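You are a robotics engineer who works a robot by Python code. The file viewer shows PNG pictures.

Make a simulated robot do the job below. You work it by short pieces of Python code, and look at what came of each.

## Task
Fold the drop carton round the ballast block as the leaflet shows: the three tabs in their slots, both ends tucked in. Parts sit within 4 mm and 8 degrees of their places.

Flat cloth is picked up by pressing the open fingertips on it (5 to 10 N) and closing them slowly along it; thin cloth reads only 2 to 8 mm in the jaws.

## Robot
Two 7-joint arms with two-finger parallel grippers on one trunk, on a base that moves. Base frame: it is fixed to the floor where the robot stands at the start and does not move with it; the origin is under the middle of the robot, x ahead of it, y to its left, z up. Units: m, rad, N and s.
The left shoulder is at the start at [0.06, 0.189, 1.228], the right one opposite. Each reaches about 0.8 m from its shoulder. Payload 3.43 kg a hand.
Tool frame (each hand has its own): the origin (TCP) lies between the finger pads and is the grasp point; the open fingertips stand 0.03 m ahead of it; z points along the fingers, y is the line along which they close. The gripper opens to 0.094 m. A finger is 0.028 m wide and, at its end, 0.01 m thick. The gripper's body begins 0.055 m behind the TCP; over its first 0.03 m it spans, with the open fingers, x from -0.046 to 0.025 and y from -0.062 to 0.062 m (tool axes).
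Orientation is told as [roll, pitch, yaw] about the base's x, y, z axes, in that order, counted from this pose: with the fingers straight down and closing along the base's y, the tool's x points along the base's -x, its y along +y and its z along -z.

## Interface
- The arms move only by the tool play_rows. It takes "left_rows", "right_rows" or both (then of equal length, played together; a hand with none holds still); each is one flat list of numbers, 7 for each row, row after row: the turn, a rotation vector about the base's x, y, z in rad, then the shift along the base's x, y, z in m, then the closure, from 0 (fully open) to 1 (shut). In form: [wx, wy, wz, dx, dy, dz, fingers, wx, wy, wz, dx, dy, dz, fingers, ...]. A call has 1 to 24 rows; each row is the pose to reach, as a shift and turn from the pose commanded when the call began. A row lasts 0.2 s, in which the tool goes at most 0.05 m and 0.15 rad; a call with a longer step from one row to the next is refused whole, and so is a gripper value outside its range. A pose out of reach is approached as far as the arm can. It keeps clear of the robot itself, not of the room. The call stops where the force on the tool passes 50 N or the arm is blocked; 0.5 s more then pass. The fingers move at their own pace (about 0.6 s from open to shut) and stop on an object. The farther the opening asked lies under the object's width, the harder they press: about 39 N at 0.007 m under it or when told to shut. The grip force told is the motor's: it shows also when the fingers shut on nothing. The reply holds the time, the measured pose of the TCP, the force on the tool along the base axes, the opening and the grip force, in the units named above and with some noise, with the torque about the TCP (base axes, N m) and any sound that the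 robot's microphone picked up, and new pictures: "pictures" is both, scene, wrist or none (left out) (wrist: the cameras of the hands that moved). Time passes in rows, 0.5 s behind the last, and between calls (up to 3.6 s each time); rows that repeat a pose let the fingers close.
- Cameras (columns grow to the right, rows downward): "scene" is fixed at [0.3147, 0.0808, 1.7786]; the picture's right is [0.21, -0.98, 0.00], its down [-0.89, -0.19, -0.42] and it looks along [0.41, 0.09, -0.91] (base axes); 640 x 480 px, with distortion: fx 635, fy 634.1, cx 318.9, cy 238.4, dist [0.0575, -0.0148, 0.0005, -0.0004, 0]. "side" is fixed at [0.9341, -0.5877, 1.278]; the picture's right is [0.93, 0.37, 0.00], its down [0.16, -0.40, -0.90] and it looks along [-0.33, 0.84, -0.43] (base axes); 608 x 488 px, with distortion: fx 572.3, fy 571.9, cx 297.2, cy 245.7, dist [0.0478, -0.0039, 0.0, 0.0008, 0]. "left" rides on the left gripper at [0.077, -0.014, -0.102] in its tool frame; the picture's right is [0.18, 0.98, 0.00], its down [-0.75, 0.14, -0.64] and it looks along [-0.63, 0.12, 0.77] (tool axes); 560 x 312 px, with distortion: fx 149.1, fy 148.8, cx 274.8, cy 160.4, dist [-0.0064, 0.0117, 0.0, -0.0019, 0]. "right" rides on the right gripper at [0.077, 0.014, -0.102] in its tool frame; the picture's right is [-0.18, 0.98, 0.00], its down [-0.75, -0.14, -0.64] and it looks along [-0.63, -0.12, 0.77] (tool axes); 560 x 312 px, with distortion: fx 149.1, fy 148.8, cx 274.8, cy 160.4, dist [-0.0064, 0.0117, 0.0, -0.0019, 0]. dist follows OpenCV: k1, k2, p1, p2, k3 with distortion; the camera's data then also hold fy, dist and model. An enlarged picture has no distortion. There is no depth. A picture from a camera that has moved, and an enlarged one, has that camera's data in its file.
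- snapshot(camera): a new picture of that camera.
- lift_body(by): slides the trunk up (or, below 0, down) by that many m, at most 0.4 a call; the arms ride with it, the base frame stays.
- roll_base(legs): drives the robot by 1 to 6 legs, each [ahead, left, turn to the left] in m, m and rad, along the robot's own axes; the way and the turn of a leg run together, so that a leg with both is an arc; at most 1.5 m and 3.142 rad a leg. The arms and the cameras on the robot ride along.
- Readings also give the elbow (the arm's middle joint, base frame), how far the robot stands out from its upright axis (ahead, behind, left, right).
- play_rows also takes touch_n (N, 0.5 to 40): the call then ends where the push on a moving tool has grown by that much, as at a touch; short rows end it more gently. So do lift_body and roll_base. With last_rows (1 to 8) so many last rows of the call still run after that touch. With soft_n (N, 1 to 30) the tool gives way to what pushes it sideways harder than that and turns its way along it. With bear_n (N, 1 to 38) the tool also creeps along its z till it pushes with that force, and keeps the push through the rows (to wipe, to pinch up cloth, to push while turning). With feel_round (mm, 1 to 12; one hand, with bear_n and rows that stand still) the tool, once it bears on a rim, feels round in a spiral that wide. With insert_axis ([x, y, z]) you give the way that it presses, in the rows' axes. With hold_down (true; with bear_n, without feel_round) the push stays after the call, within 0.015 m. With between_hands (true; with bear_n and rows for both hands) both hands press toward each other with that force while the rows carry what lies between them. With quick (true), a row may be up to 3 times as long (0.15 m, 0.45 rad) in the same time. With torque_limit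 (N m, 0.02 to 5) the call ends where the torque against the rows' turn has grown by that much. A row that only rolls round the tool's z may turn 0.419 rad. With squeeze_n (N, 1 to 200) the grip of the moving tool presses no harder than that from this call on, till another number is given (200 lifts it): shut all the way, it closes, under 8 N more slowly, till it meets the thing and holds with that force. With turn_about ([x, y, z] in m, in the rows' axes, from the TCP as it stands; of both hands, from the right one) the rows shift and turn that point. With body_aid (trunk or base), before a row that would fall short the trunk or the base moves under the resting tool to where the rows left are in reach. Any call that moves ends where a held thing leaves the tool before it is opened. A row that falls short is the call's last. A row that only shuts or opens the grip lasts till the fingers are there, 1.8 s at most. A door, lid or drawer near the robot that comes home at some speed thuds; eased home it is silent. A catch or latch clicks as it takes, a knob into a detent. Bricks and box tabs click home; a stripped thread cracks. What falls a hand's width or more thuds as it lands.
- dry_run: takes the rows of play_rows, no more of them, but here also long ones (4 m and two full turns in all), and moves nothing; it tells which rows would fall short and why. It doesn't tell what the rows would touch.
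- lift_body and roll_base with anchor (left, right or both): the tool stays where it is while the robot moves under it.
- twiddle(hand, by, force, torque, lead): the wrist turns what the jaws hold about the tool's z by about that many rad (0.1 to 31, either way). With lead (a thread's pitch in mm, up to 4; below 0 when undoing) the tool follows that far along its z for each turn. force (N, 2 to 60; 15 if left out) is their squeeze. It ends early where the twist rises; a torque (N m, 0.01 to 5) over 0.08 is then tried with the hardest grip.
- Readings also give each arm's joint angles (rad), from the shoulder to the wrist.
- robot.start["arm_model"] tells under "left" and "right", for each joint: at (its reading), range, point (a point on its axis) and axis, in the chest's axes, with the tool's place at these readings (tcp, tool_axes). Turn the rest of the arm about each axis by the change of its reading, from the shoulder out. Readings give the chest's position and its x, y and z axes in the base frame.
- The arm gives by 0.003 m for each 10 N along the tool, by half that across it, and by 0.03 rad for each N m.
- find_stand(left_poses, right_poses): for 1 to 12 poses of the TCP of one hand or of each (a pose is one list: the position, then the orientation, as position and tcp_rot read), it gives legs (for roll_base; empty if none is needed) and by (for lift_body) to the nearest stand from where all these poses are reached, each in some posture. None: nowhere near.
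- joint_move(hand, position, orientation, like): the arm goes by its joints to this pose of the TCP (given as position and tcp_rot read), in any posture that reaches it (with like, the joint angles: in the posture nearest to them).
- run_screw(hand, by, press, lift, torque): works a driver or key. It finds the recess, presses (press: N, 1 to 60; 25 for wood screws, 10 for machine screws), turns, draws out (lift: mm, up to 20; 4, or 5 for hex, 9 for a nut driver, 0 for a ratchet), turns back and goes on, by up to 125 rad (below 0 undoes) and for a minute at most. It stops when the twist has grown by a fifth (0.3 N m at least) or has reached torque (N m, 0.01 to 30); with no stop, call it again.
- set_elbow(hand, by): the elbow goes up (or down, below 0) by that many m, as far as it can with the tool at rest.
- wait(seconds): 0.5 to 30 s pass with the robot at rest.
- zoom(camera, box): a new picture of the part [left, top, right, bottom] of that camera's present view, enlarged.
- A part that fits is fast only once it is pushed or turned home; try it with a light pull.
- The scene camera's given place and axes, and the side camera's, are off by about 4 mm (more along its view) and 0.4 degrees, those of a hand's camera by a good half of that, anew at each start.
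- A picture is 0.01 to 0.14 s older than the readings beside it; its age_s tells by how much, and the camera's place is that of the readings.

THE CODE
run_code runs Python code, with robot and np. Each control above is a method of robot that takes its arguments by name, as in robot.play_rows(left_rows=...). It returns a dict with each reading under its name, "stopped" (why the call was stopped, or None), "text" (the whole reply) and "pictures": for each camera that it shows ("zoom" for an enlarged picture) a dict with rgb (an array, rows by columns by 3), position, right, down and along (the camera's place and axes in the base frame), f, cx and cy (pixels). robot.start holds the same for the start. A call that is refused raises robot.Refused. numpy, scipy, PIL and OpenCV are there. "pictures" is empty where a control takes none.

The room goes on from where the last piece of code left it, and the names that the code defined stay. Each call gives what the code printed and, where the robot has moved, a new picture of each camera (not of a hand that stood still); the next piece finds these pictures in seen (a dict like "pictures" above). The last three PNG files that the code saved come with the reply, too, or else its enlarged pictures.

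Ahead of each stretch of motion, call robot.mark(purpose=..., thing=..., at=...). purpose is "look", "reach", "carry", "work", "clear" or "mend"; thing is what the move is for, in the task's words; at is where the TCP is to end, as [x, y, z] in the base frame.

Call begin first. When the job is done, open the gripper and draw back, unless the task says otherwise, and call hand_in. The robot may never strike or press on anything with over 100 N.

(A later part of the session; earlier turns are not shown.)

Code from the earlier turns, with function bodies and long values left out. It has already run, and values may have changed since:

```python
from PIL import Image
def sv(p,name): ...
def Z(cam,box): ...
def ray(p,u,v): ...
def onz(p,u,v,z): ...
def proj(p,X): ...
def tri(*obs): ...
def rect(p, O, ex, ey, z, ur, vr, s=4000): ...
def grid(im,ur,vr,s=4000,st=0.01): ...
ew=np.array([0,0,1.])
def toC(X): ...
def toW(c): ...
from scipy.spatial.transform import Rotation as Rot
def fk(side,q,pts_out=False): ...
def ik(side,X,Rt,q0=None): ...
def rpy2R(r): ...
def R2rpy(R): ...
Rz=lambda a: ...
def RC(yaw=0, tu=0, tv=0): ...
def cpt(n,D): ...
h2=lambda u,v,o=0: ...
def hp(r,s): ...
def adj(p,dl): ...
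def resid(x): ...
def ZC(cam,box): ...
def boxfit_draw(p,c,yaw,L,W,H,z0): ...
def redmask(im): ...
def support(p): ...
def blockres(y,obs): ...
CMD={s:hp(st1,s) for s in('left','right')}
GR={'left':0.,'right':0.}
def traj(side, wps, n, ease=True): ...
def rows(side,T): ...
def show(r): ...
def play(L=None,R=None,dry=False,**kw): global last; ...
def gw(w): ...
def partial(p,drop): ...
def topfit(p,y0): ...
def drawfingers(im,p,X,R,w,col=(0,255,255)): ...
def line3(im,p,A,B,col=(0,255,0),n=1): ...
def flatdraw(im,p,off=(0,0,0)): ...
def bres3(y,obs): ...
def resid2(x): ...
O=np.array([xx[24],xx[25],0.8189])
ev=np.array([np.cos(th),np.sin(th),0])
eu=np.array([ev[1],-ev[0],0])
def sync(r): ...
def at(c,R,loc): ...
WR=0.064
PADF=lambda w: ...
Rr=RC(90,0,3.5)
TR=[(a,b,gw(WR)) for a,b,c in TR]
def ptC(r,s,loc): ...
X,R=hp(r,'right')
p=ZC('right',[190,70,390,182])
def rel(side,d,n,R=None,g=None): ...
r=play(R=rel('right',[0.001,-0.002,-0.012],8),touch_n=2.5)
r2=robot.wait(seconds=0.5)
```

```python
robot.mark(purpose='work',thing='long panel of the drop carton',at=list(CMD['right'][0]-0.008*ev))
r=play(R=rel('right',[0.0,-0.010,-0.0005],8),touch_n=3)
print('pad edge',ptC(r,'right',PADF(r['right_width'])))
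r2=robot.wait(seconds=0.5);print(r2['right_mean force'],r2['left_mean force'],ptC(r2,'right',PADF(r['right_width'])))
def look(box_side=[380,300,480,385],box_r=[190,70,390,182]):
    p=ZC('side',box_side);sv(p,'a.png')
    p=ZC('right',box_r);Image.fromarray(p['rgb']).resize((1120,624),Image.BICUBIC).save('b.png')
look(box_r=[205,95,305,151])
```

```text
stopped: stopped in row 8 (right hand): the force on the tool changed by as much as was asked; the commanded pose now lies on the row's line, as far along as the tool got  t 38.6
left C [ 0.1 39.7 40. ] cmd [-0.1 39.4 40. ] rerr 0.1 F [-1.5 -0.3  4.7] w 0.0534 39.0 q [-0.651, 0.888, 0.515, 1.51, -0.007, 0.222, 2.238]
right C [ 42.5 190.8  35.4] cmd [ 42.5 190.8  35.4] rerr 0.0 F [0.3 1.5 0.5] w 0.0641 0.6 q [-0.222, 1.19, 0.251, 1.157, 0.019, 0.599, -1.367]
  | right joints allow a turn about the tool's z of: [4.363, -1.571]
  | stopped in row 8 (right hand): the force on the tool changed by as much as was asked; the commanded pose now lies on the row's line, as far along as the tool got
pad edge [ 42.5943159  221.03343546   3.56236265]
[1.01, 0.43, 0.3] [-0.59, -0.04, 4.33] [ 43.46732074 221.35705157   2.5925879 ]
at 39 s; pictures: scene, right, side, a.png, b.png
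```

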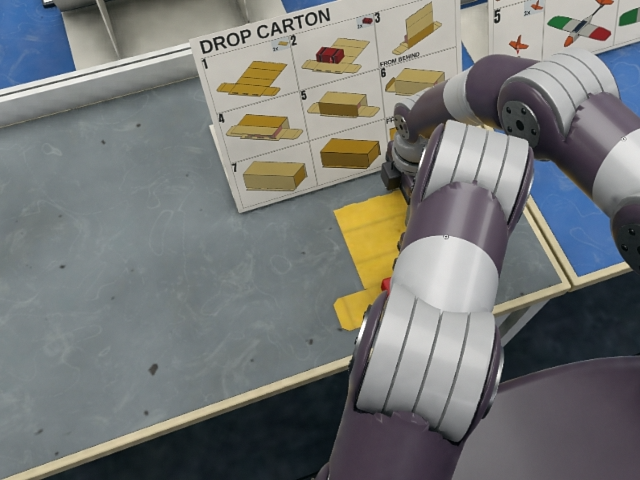

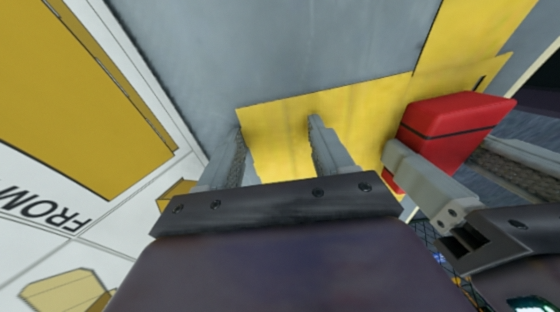

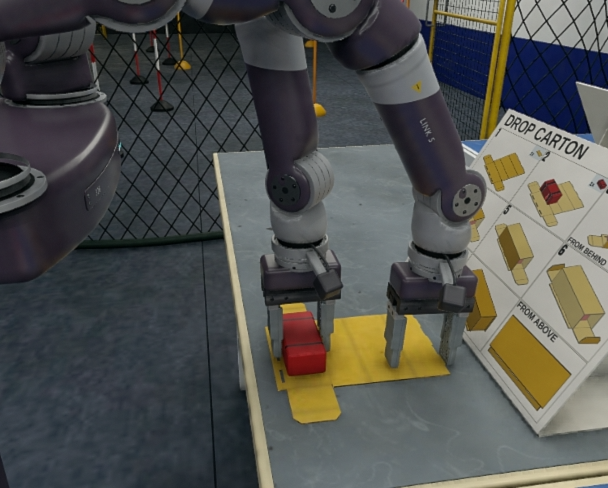

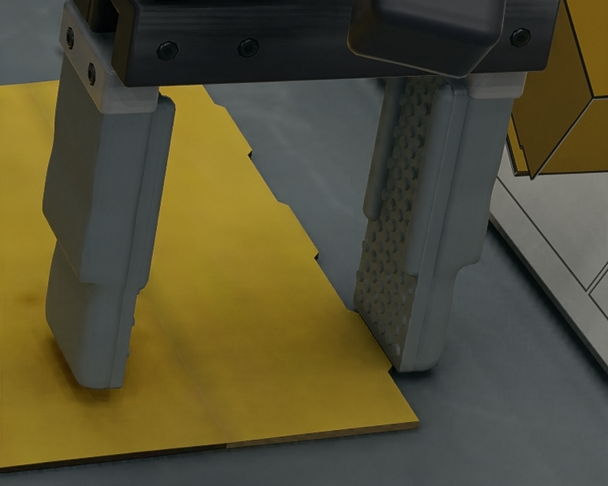

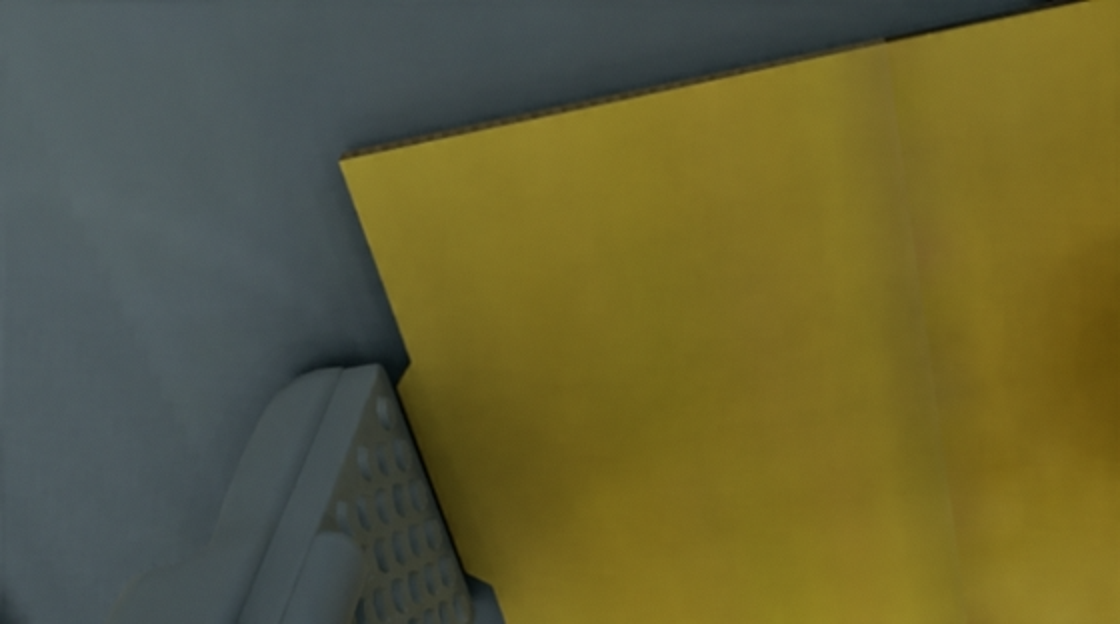

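```python
sync_r=lambda r:CMD.__setitem__('right',hp(r,'right'))
sync_r(r2)
T=rel('right',[0.0,-0.0012,-0.0018],3);T+=[T[-1]]*3
r=play(R=T)
print('pad edge',ptC(r,'right',PADF(r['right_width'])))
look(box_r=[205,95,305,151])
```

```text
stopped: None  t 40.4
left C [ 0.  39.8 40. ] cmd [-0.1 39.4 40. ] rerr 0.1 F [-1.3 -0.2  4.9] w 0.0534 39.5 q [-0.651, 0.888, 0.515, 1.51, -0.009, 0.222, 2.239]
right C [ 42.6 190.1  33.4] cmd [ 43.4 189.9  32.6] rerr 0.2 F [-1.9  2.1  2.3] w 0.0642 0.8 q [-0.22, 1.187, 0.257, 1.162, 0.019, 0.588, -1.37]
  | left_mean force: [-0.51, -0.51, 4.68]
  | right_mean force: [1.7, 2.16, 1.34]
  | right joints allow a turn about the tool's z of: [4.363, -1.571]
pad edge [ 42.59847147 220.49022898   1.68076939]
at 40 s; pictures: scene, side, a.png, b.png
```

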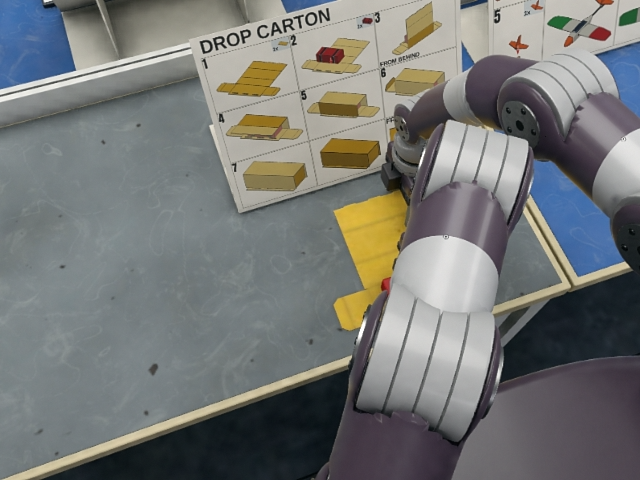

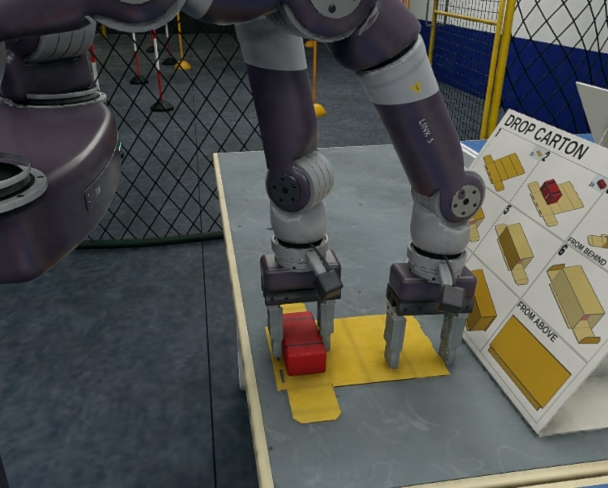

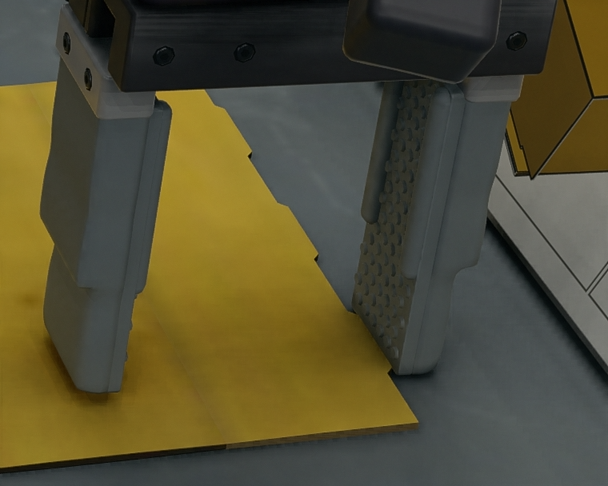

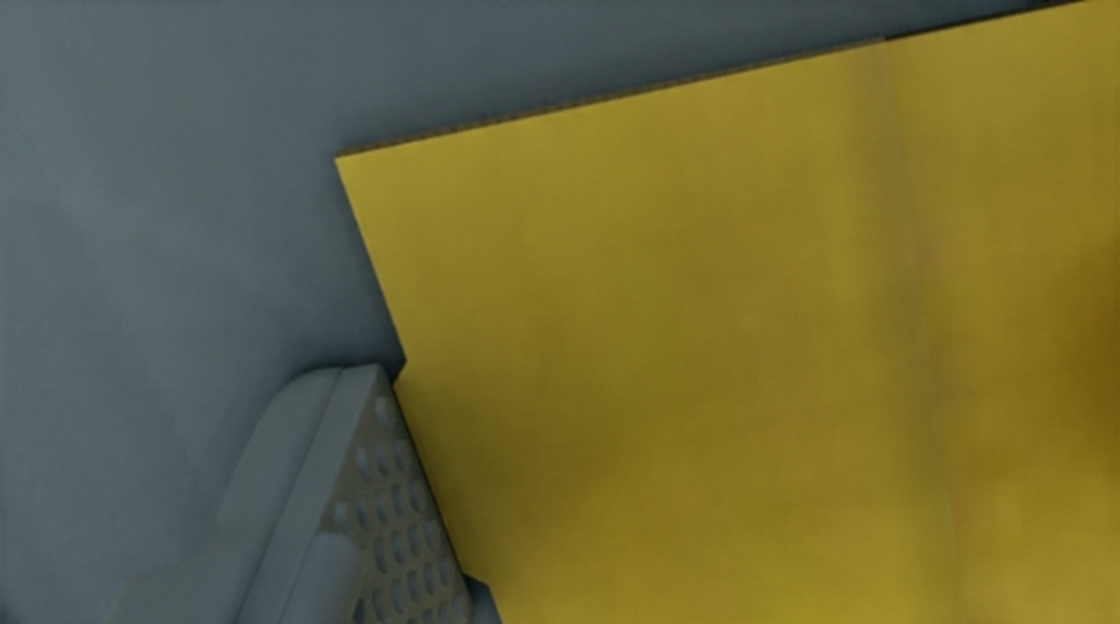

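```python
X0,Rr0=CMD['right']
hs=np.array([0.7,1.8,3.3,5.2,7.5,10.5,14,18,22.5,27.5,33,38,42,45])
T=[(X0+(-(0.6+0.04*h+h*h/230)*ev+h*ew)/1000,Rr0,GR['right']) for h in hs];T+=[T[-1]]*3
robot.mark(purpose='work',thing='long panel of the drop carton',at=list(T[-1][0]))
r=play(R=T)
print('pad edge',ptC(r,'right',PADF(r['right_width'])))
look(box_side=[255,270,485,440])
```

```text
stopped: None  t 43.9
left C [ 0.  39.6 40. ] cmd [-0.1 39.4 40. ] rerr 0.1 F [ 1.  -0.9  5. ] w 0.0534 39.0 q [-0.651, 0.888, 0.515, 1.51, -0.007, 0.222, 2.238]
right C [ 45.6 177.2  76.2] cmd [ 43.4 178.7  77.6] rerr 0.1 F [-0.1 -0.5  0.1] w 0.0641 0.1 q [-0.225, 1.028, 0.284, 1.295, 0.021, 0.59, -1.363]
  | left_mean force: [-0.85, -0.02, 4.53]
  | right_mean force: [0.03, -0.32, 0.36]
  | right joints allow a turn about the tool's z of: [4.363, -1.571]
pad edge [ 45.63387851 207.43449951  44.36236265]
at 44 s; pictures: scene, right, side, a.png, b.png
```

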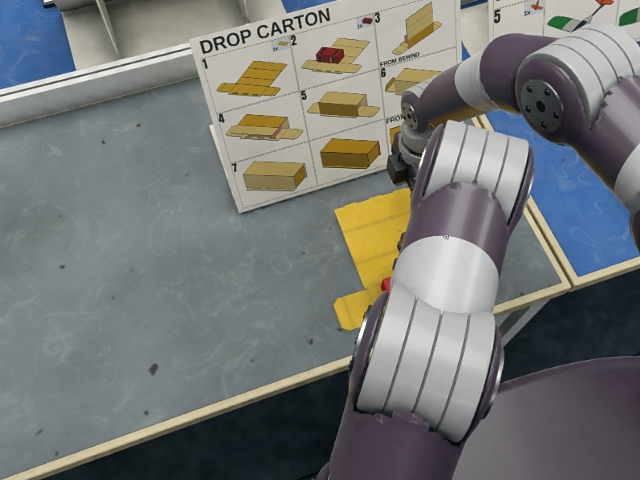

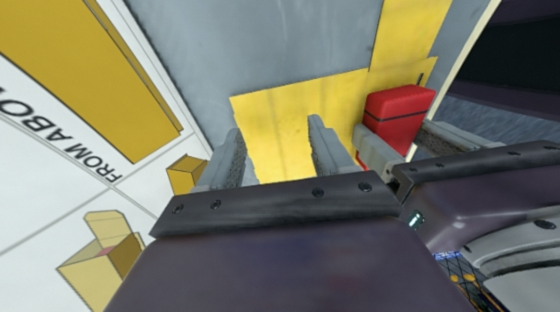

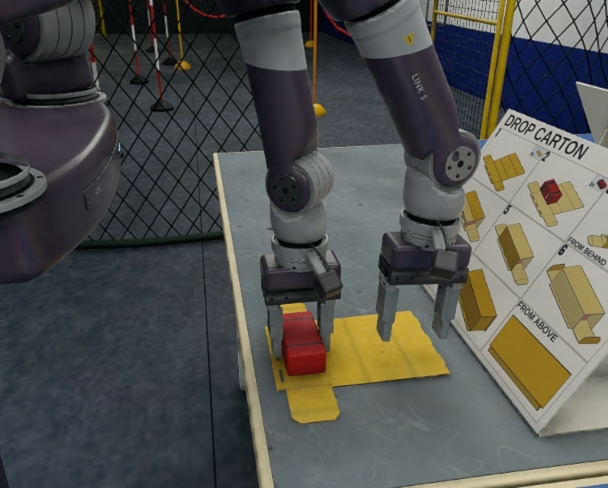

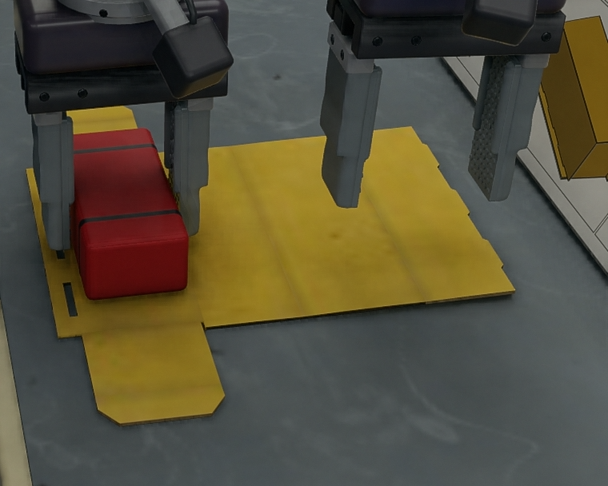

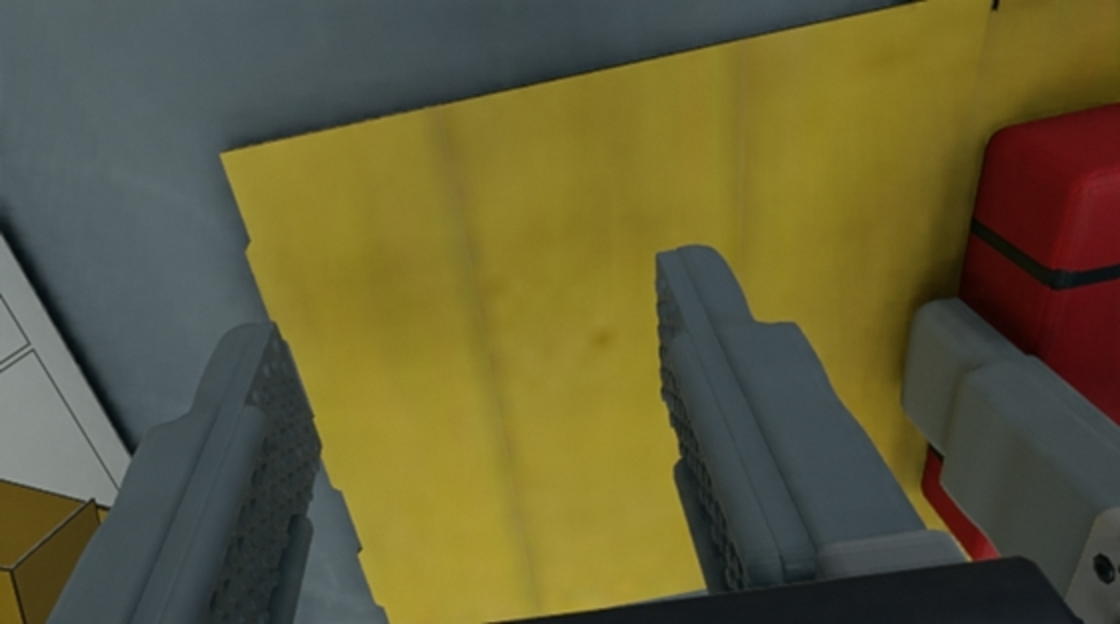

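```python
pa=ZC('side',[255,285,365,430]);pb=ZC('side',[355,302,462,388]);pr=ZC('right',[210,20,450,155])
Image.fromarray(flatdraw(pa['rgb'].copy(),pa)).resize((1216,972),Image.BICUBIC).save('a.png')
Image.fromarray(flatdraw(pb['rgb'].copy(),pb)).resize((1216,972),Image.BICUBIC).save('b.png')
Image.fromarray(flatdraw(pr['rgb'].copy(),pr)).resize((1120,624),Image.BICUBIC).save('c.png')
```

```text
at 44 s; pictures: a.png, b.png, c.png
```

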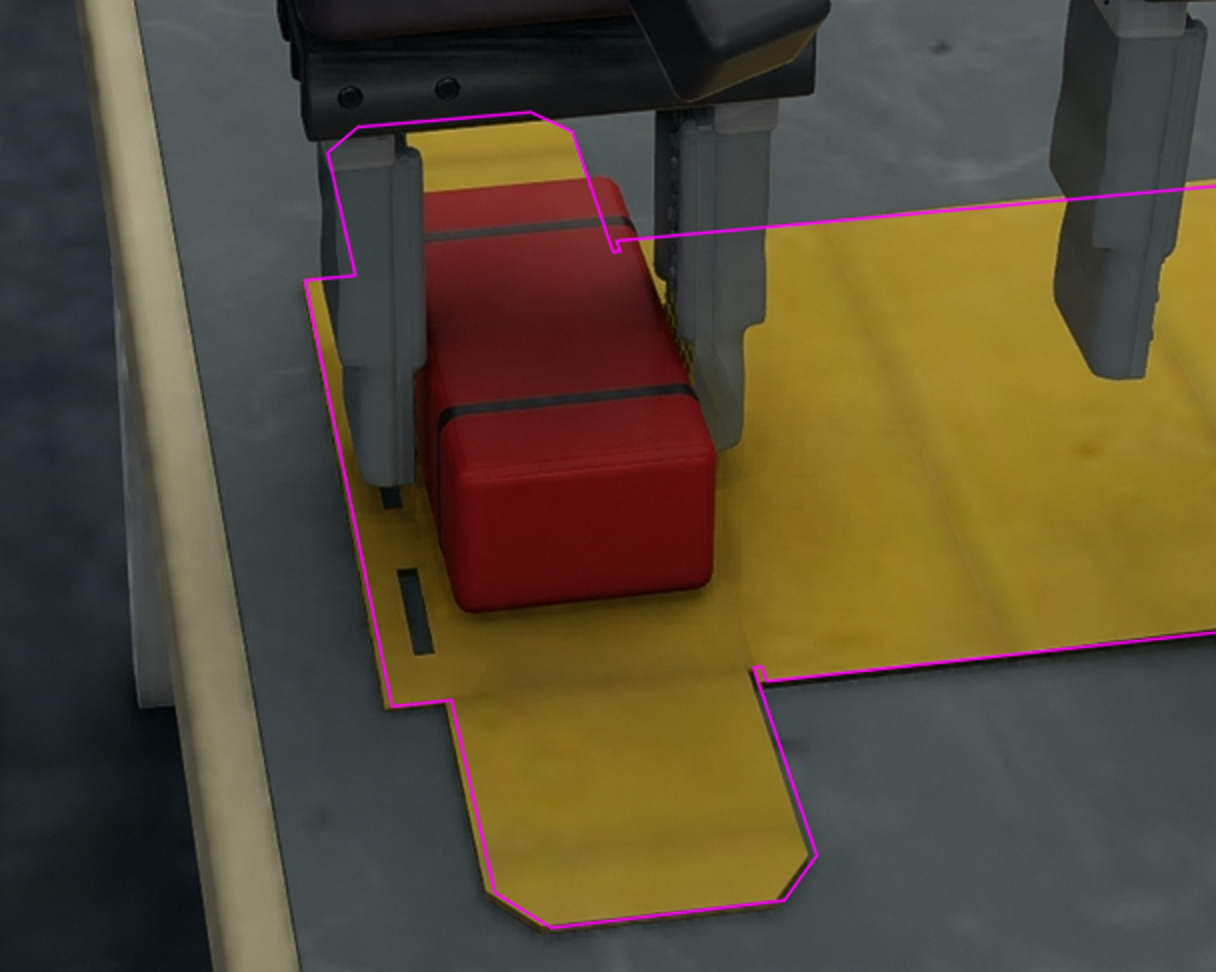

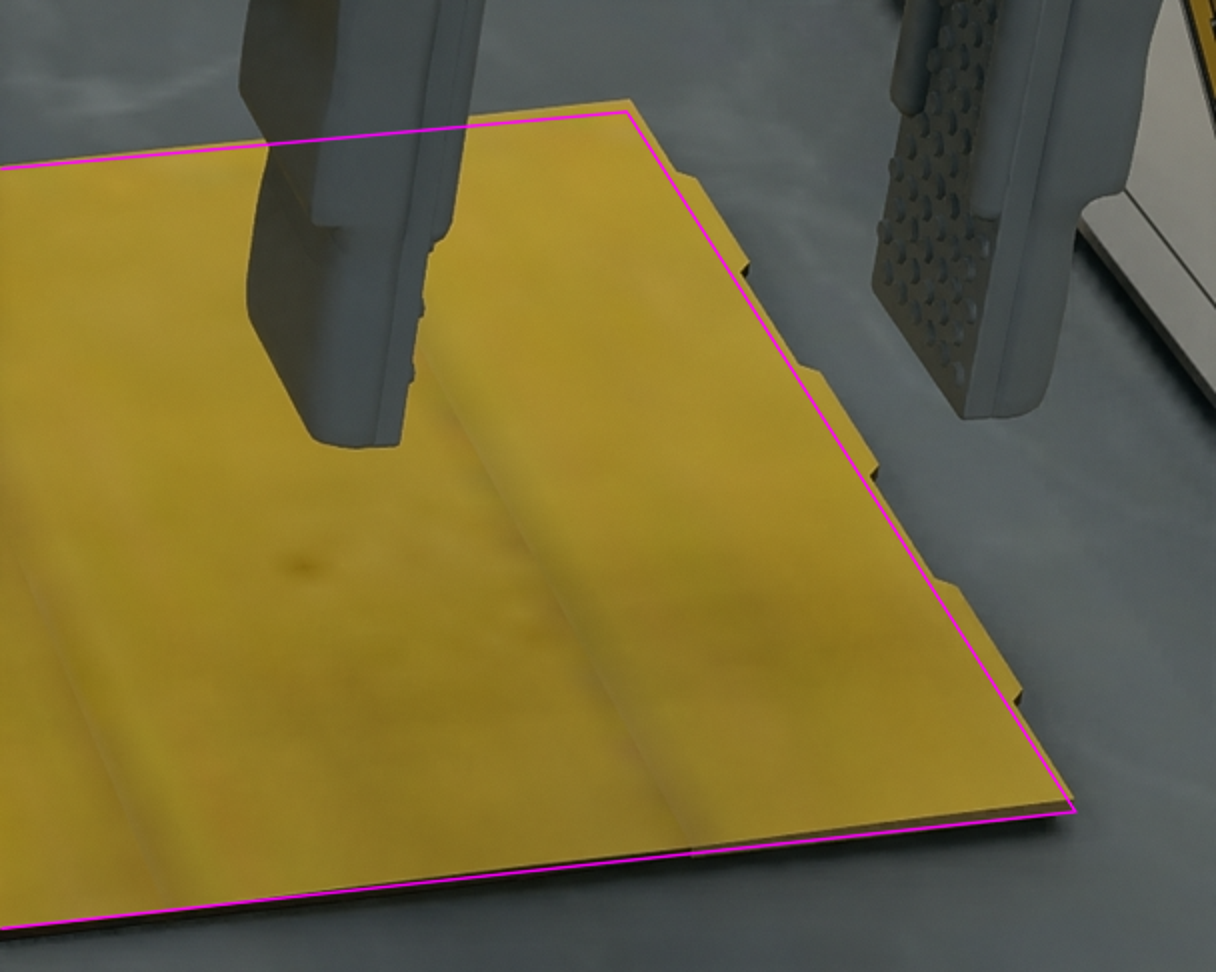

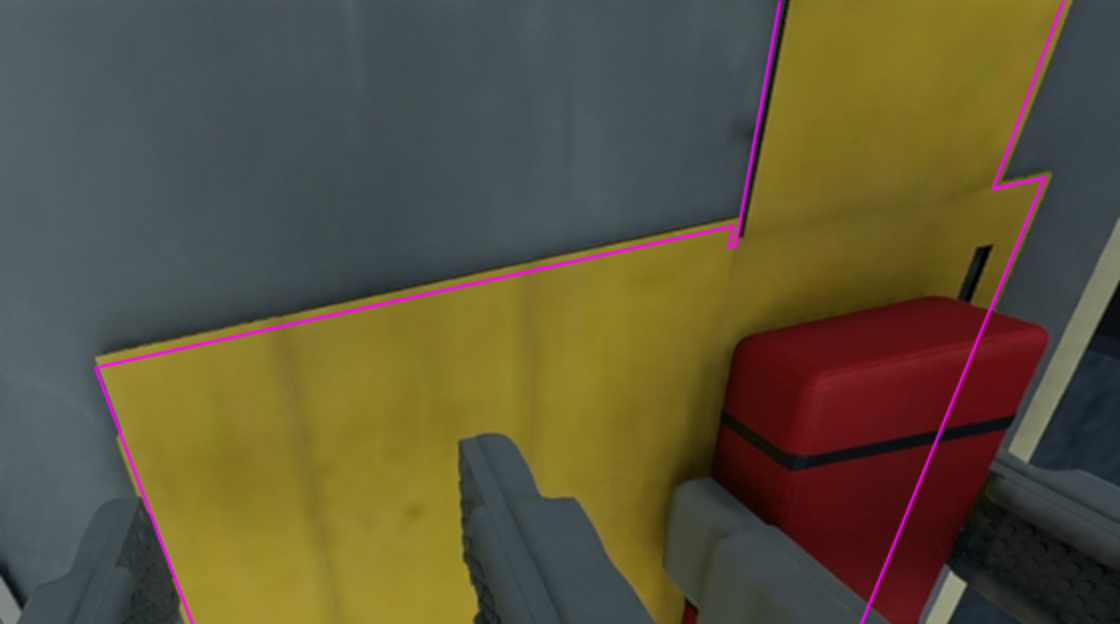

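```python
robot.mark(purpose='mend',thing='long panel of the drop carton',at=list(at([0.0445,0.2215,0.0015],Rr,PADF(WR))))
CMD['left']=hp(r,'left')
r=play(L=[(CMD['left'][0],CMD['left'][1],0.6)]*4,bear_n=14,hold_down=True)
sync_r(r)
g=gw(WR)
TR=traj('right',[(at([0.0445,0.225,0.025],Rr,PADF(WR)),Rr,g),(at([0.0445,0.2255,0.007],Rr,PADF(WR)),Rr,g)],6)
r=play(R=TR);print('pad edge',ptC(r,'right',PADF(WR)))
e=ptC(r,'right',PADF(WR))/1000
r=play(R=rel('right',[0,0.2225-e[1],-0.001-e[2]],6),touch_n=2.5);print('pad edge',ptC(r,'right',PADF(WR)))
look(box_r=[205,95,305,151])
```

```text
stopped: None  t 44.9
left C [-0.  39.7 40. ] cmd [-0.  39.7 40. ] rerr 0.0 F [-0.1 -0.8 13.5] w 0.0534 39.0 q [-0.649, 0.89, 0.517, 1.508, -0.002, 0.22, 2.229]
right C [ 45.7 176.8  76.2] cmd [ 43.4 178.7  77.6] rerr 0.1 F [0.5 0.1 0.3] w 0.0641 0.0 q [-0.225, 1.031, 0.284, 1.293, 0.021, 0.59, -1.363]
  | left_mean force: [-0.74, -1.43, 10.28]
  | right_mean force: [-0.03, -0.2, -0.12]
  | left joints allow a turn about the tool's z of: [5.236, -0.698]
stopped: None  t 46.6
left C [-0.1 39.8 40.1] cmd [-0.  39.7 40. ] rerr 0.0 F [-0.8 -0.3 12.4] w 0.0534 39.7 q [-0.649, 0.89, 0.515, 1.508, -0.003, 0.22, 2.232]
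right C [ 42.3 195.5  39.4] cmd [ 44.5 195.4  38.9] rerr 0.1 F [ 0.3  0.3 -0.4] w 0.0641 0.0 q [-0.218, 1.196, 0.243, 1.133, 0.019, 0.632, -1.368]
  | right joints allow a turn about the tool's z of: [4.363, -1.571]
pad edge [ 42.30983655 225.53784656   7.44486461]
stopped: stopped in row 6 (right hand): the force on the tool changed by as much as was asked; the commanded pose now lies on the row's line, as far along as the tool got  t 48.3
left C [ 0.  39.8 40.3] cmd [-0.  39.7 40. ] rerr 0.1 F [ 1.9 -2.2  9.5] w 0.0531 39.1 q [-0.649, 0.888, 0.517, 1.51, -0.003, 0.22, 2.232]
right C [ 42.7 195.2  34.1] cmd [ 42.7 195.2  34.1] rerr 0.0 F [-0.9  0.1  0.1] w 0.0641 0.1 q [-0.22, 1.204, 0.248, 1.129, 0.021, 0.62, -1.368]
  | right joints allow a turn about the tool's z of: [4.363, -1.571]
  | stopped in row 6 (right hand): the force on the tool changed by as much as was asked; the commanded pose now lies on the row's line, as far along as the tool got
pad edge [ 42.73865937 225.28072599   2.14486461]
at 48 s; pictures: scene, right, side, a.png, b.png
```

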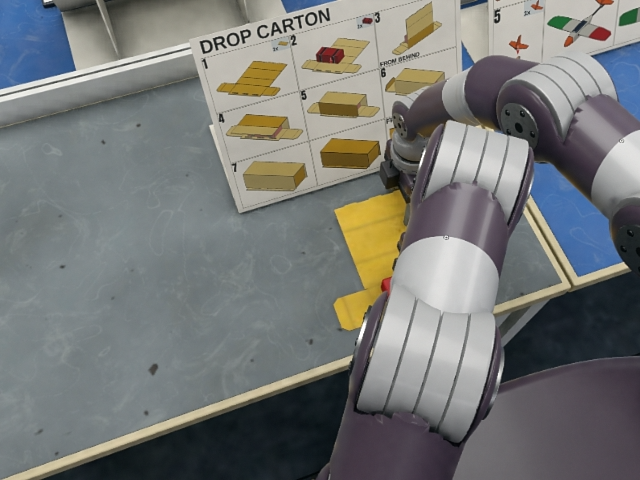

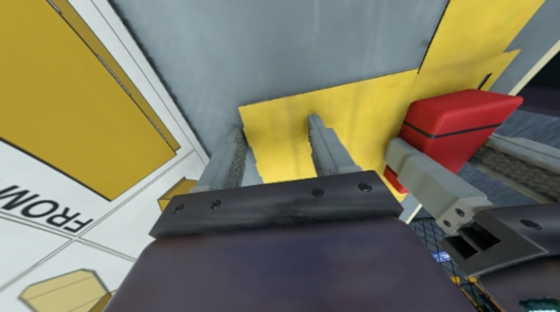

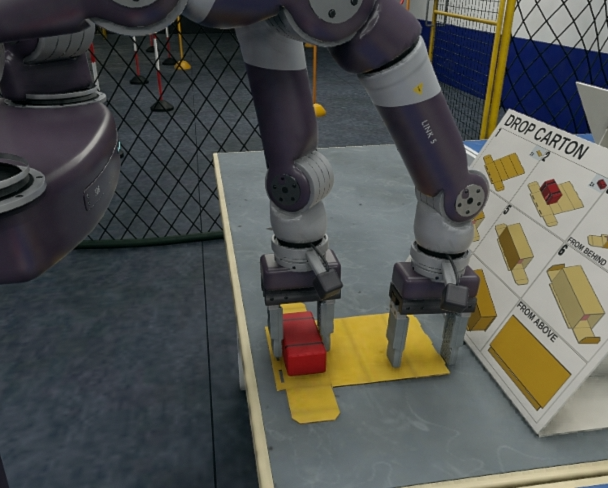

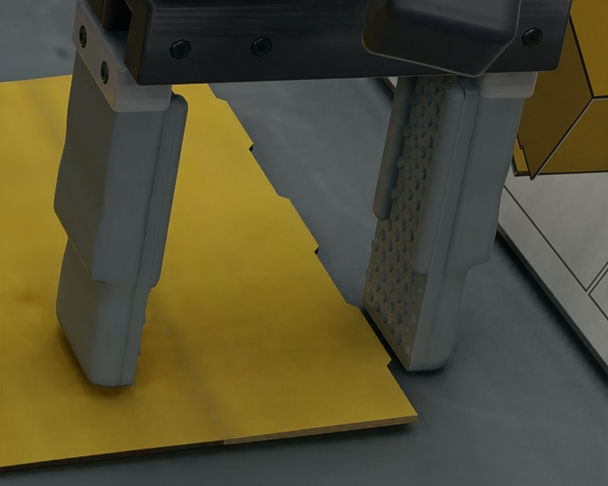

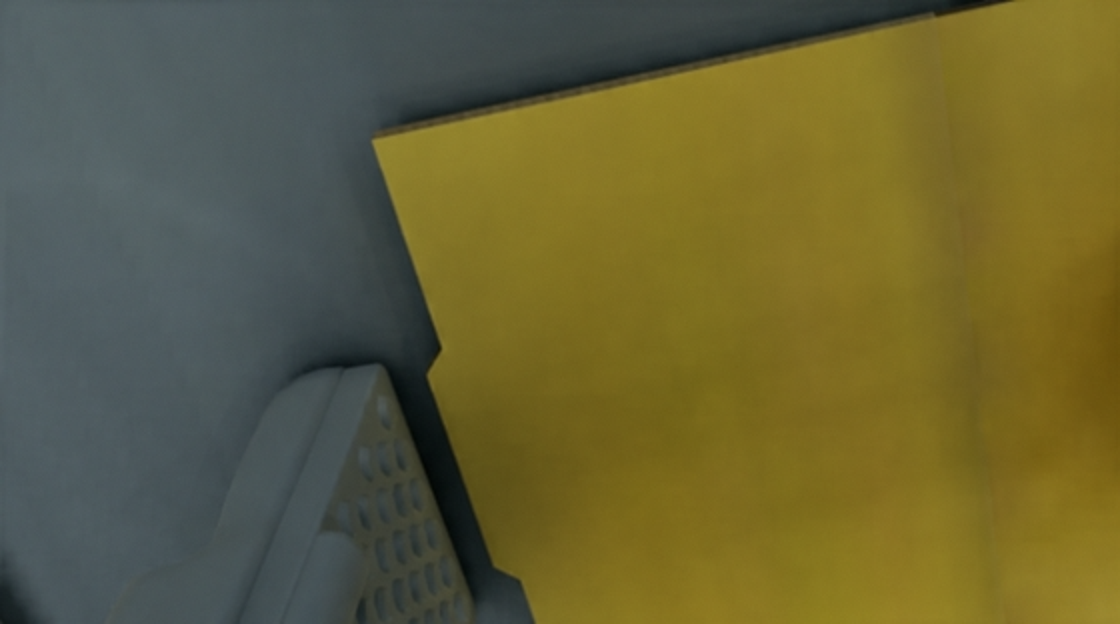

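```python
T=rel('right',[0,-0.0045,-0.0010],5);T+=[T[-1]]*3
r=play(R=T);print('pad edge',ptC(r,'right',PADF(WR)))
look(box_r=[205,95,305,151])
```

```text
stopped: None  t 50.0
left C [ 0.  39.8 40.4] cmd [-0.  39.7 40. ] rerr 0.1 F [-2.1 -0.2 12.4] w 0.0527 38.9 q [-0.651, 0.888, 0.515, 1.508, -0.005, 0.22, 2.234]
right C [ 41.8 190.   34.2] cmd [ 42.7 190.7  33.1] rerr 0.2 F [-1.   1.9  0.8] w 0.0641 0.7 q [-0.22, 1.19, 0.26, 1.15, 0.021, 0.599, -1.37]
  | left_mean force: [-1.28, 0.93, 13.14]
  | right_mean force: [0.96, 1.32, 1.44]
  | right joints allow a turn about the tool's z of: [4.363, -1.571]
pad edge [ 41.79672201 220.14301929   2.36531094]
at 50 s; pictures: scene, right, side, a.png, b.png
```

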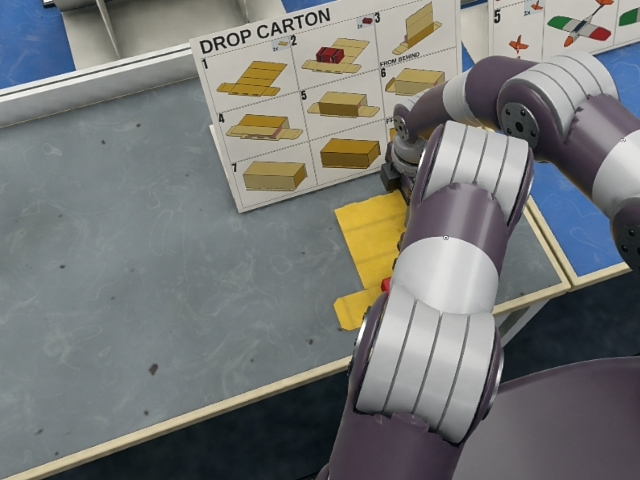

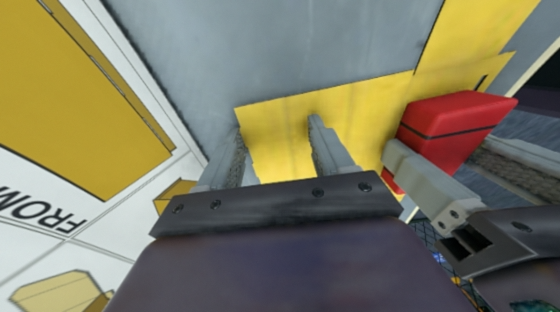

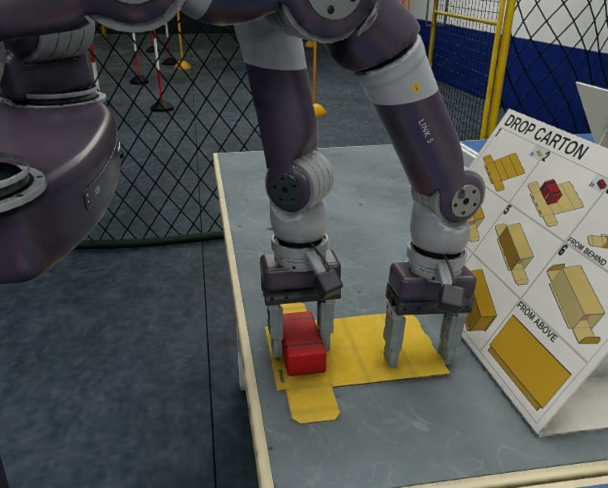

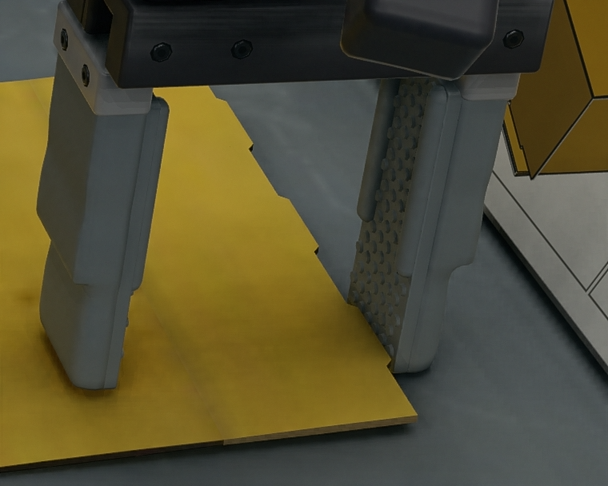

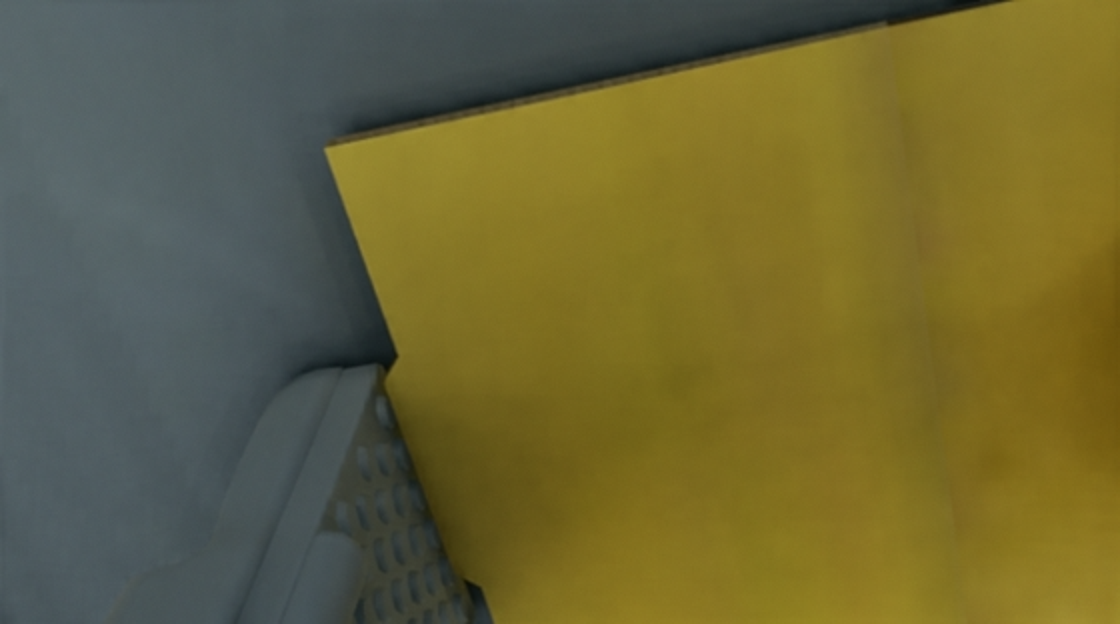

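```python
X0,Rr0=CMD['right'];P0=X0+Rr0@np.array(PADF(WR))
def padpose(P0,R0_,s,h,da):
    R=Rot.from_rotvec(-eu*np.radians(da)).as_matrix()@R0_
    return (P0+(-s*ev+h*ew)/1000-R@np.array(PADF(WR)),R,GR['right'])
hs=np.array([0.8,2,3.6,5.5,8,10.5,13,15.5,17,18])
T=[padpose(P0,Rr0,min(1.0,0.5+h*0.25)+((h+2)**2-4)/90,h,h/18*4) for h in hs];T+=[T[-1]]*3
robot.mark(purpose='work',thing='long panel of the drop carton',at=list(T[-1][0]))
r=play(R=T)
print('pad edge',ptC(r,'right',PADF(r['right_width'])))
look(box_side=[320,285,470,405],box_r=[205,70,365,160])
```

```text
stopped: None  t 52.7
left C [ 0.  39.6 40.4] cmd [-0.  39.7 40. ] rerr 0.1 F [-1.  -1.1 10.9] w 0.0527 38.5 q [-0.651, 0.885, 0.517, 1.511, -0.009, 0.218, 2.239]
right C [ 42.  188.7  54.5] cmd [ 42.7 187.6  53.1] rerr 0.6 F [0.4 6.1 1. ] w 0.0647 3.2 q [-0.218, 1.175, 0.229, 1.138, 0.033, 0.717, -1.382]
  | left_mean force: [-1.76, 0.79, 10.32]
  | right_mean force: [5.75, 2.56, 0.68]
  | right joints allow a turn about the tool's z of: [4.363, -1.571]
pad edge [ 41.98284266 217.15741587  20.7862181 ]
at 53 s; pictures: scene, right, side, a.png, b.png
```

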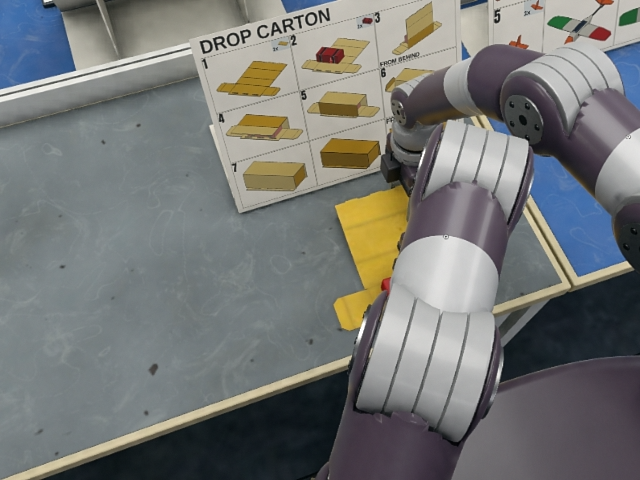

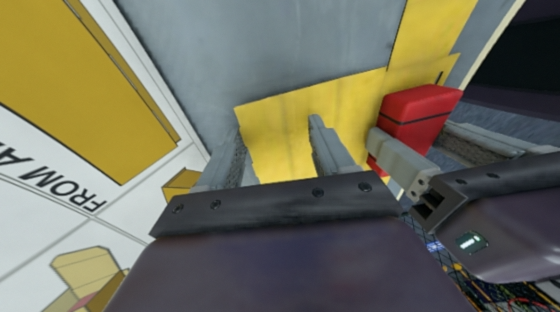

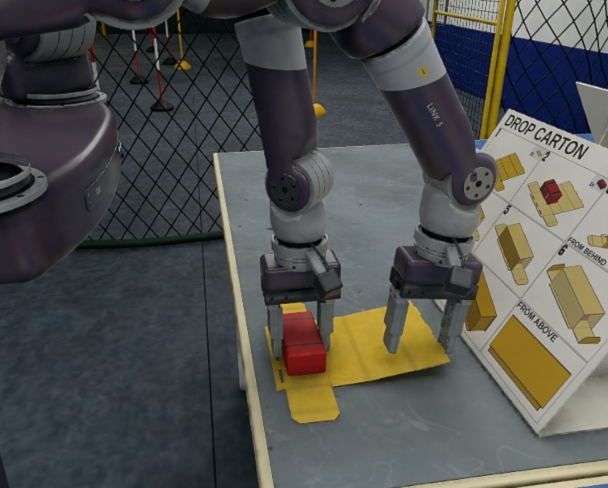

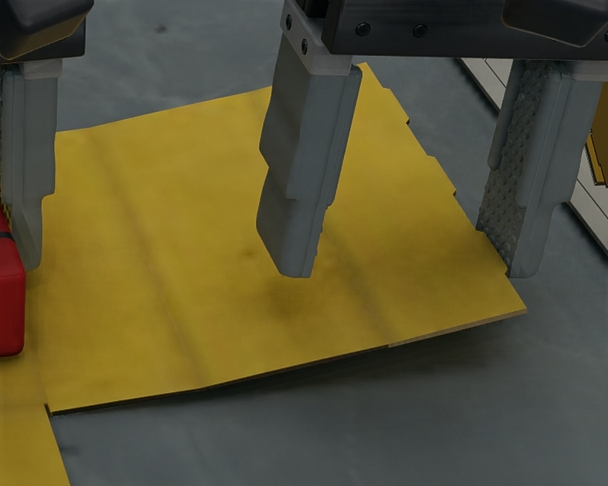

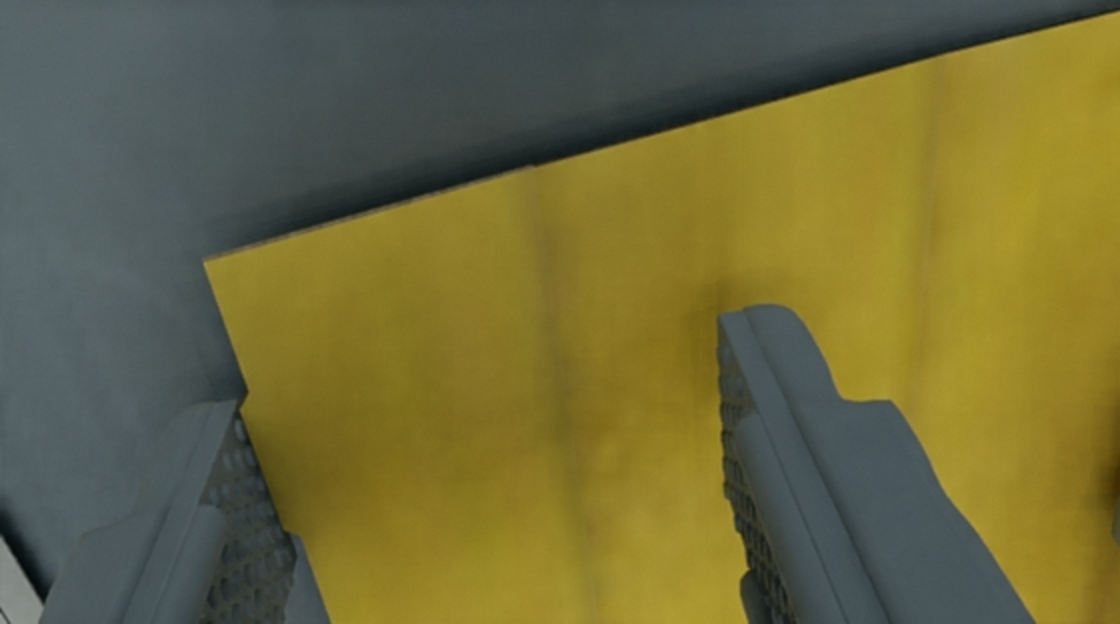

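```python
Xc,Rc_=CMD['right'];Pc=toC(Xc+Rc_@np.array(PADF(WR)))*1000;print(Pc)
C1=np.array([68.,1.]);rad0=np.hypot(Pc[1]-C1[0],Pc[2]-C1[1]);a0=np.degrees(np.arctan2(Pc[2]-C1[1],Pc[1]-C1[0]));print(rad0,a0)
def ease(n): t=np.arange(1,n+1)/n;return 0.5*t+0.5*(3*t**2-2*t**3)
T=[]
for t in ease(12):
    a=np.radians(a0+(38-a0)*t);rr=rad0-0.3*t
    T.append((at(np.array([Pc[0],C1[0]+rr*np.cos(a),C1[1]+rr*np.sin(a)])/1000,Rc_,PADF(WR)),Rc_,GR['right']))
T+=[T[-1]]*3
play(R=T,dry=True)
robot.mark(purpose='work',thing='back wall of the drop carton',at=list(T[-1][0]))
r=play(R=T)
print('pad edge',ptC(r,'right',PADF(r['right_width'])))
look(box_side=[280,230,490,400],box_r=[180,50,420,185])
```

```text
[ 42.73865937 215.38072599  19.14486461]
148.493483036423 7.018683964028698
every row is in reach
stopped: None  t 55.8
left C [-0.  39.6 40.5] cmd [-0.  39.7 40. ] rerr 0.3 F [ 0.3 -1.9 13.4] w 0.0531 39.4 q [-0.649, 0.888, 0.517, 1.51, -0.003, 0.22, 2.231]
right C [ 43.1 154.9 127.1] cmd [ 42.7 157.  126.2] rerr 0.1 F [-0.6  1.7  0.8] w 0.064 0.8 q [-0.23, 0.892, 0.284, 1.386, 0.044, 0.709, -1.379]
  | left_mean force: [-1.51, -1.07, 11.85]
  | right_mean force: [0.73, 1.01, 0.47]
  | right joints allow a turn about the tool's z of: [1.571, -1.571]
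pad edge [ 43.12176865 182.65256472  93.14925351]
at 56 s; pictures: scene, right, side, a.png, b.png
```

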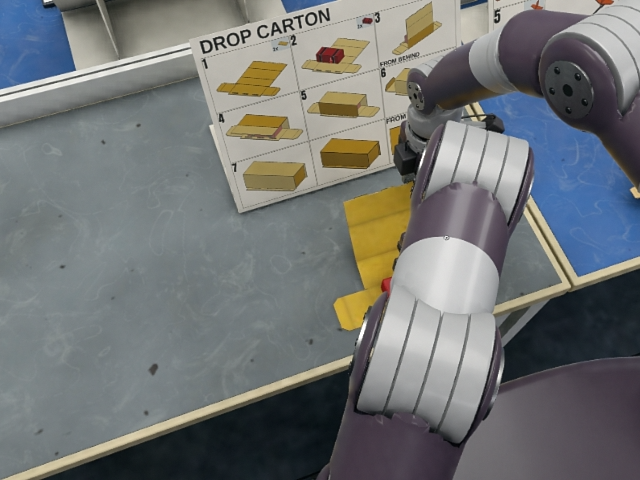

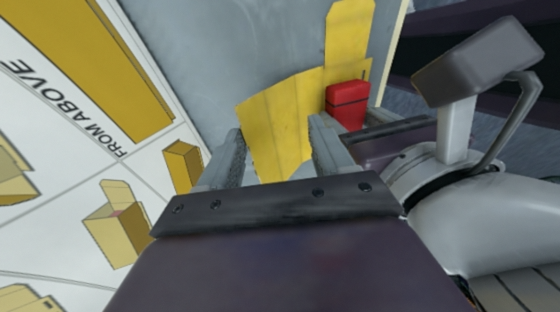

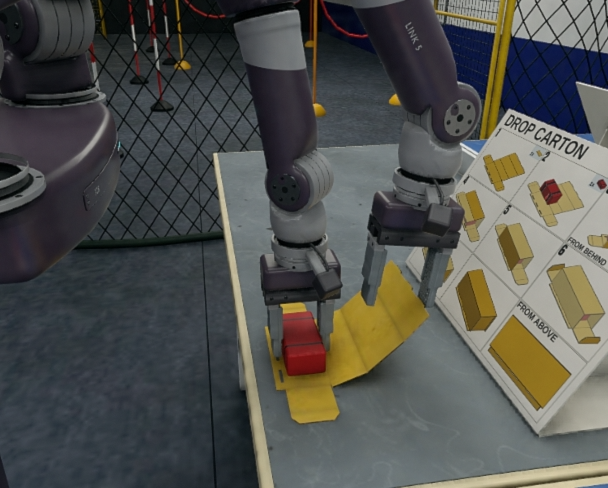

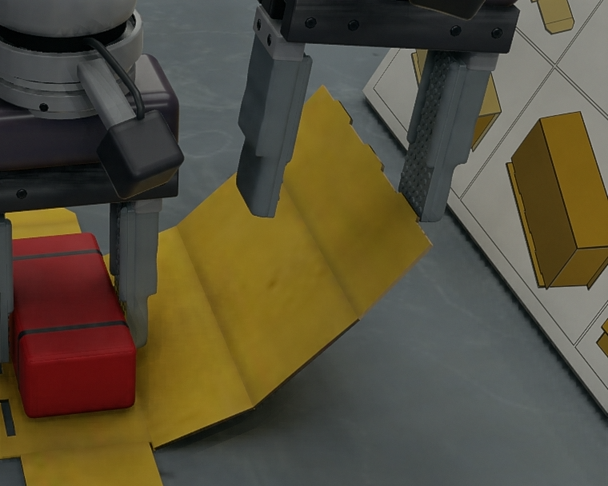

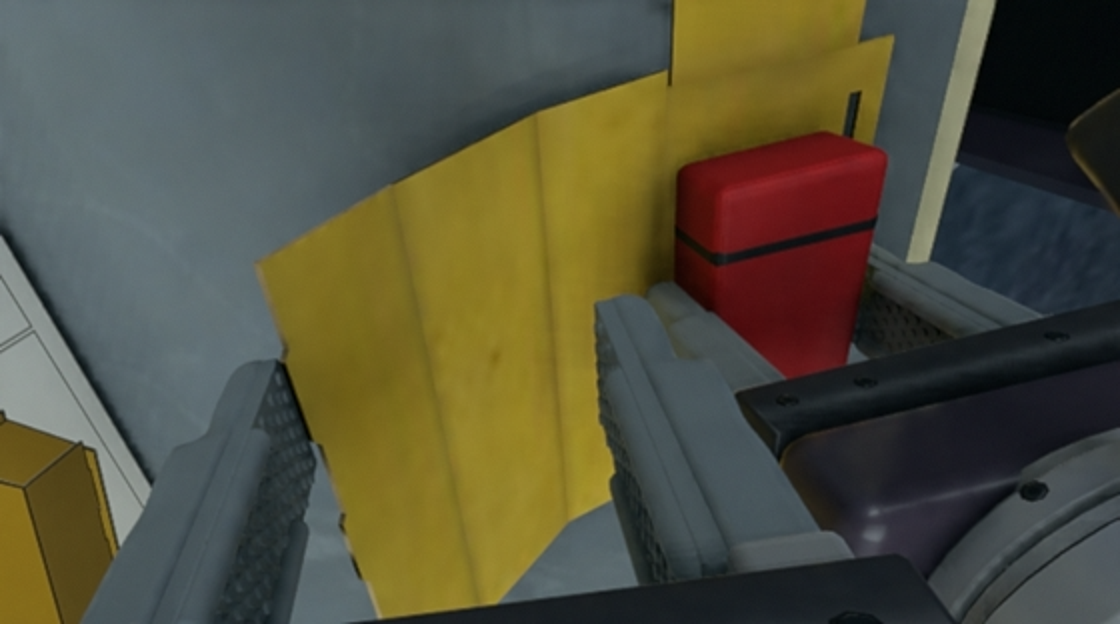

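```python
def onu(p,px,py,u):
    o,d=ray(p,px,py);t=(u-(o-O)@eu)/(d@eu);return toC(o+d*t)*1000
p=ZC('side',[280,230,490,400])
Q=np.array([onu(p,*q,0.075) for q in[(154,447),(254,406),(359,318),(431,244)]]);print(Q.round(1))
D=np.diff(Q[:,1:],axis=0);print(np.hypot(*D.T).round(1),np.degrees(np.arctan2(D[:,1],D[:,0])).round(1))
look(box_side=[385,265,465,330],box_r=[205,100,295,150])
```

```text
[[ 75.   67.2   2.2]
 [ 75.  110.9  18.6]
 [ 75.  154.8  59.2]
 [ 75.  183.3  93.2]]
[46.7 59.8 44.4] [20.5 42.8 49.9]
at 56 s; pictures: a.png, b.png
```

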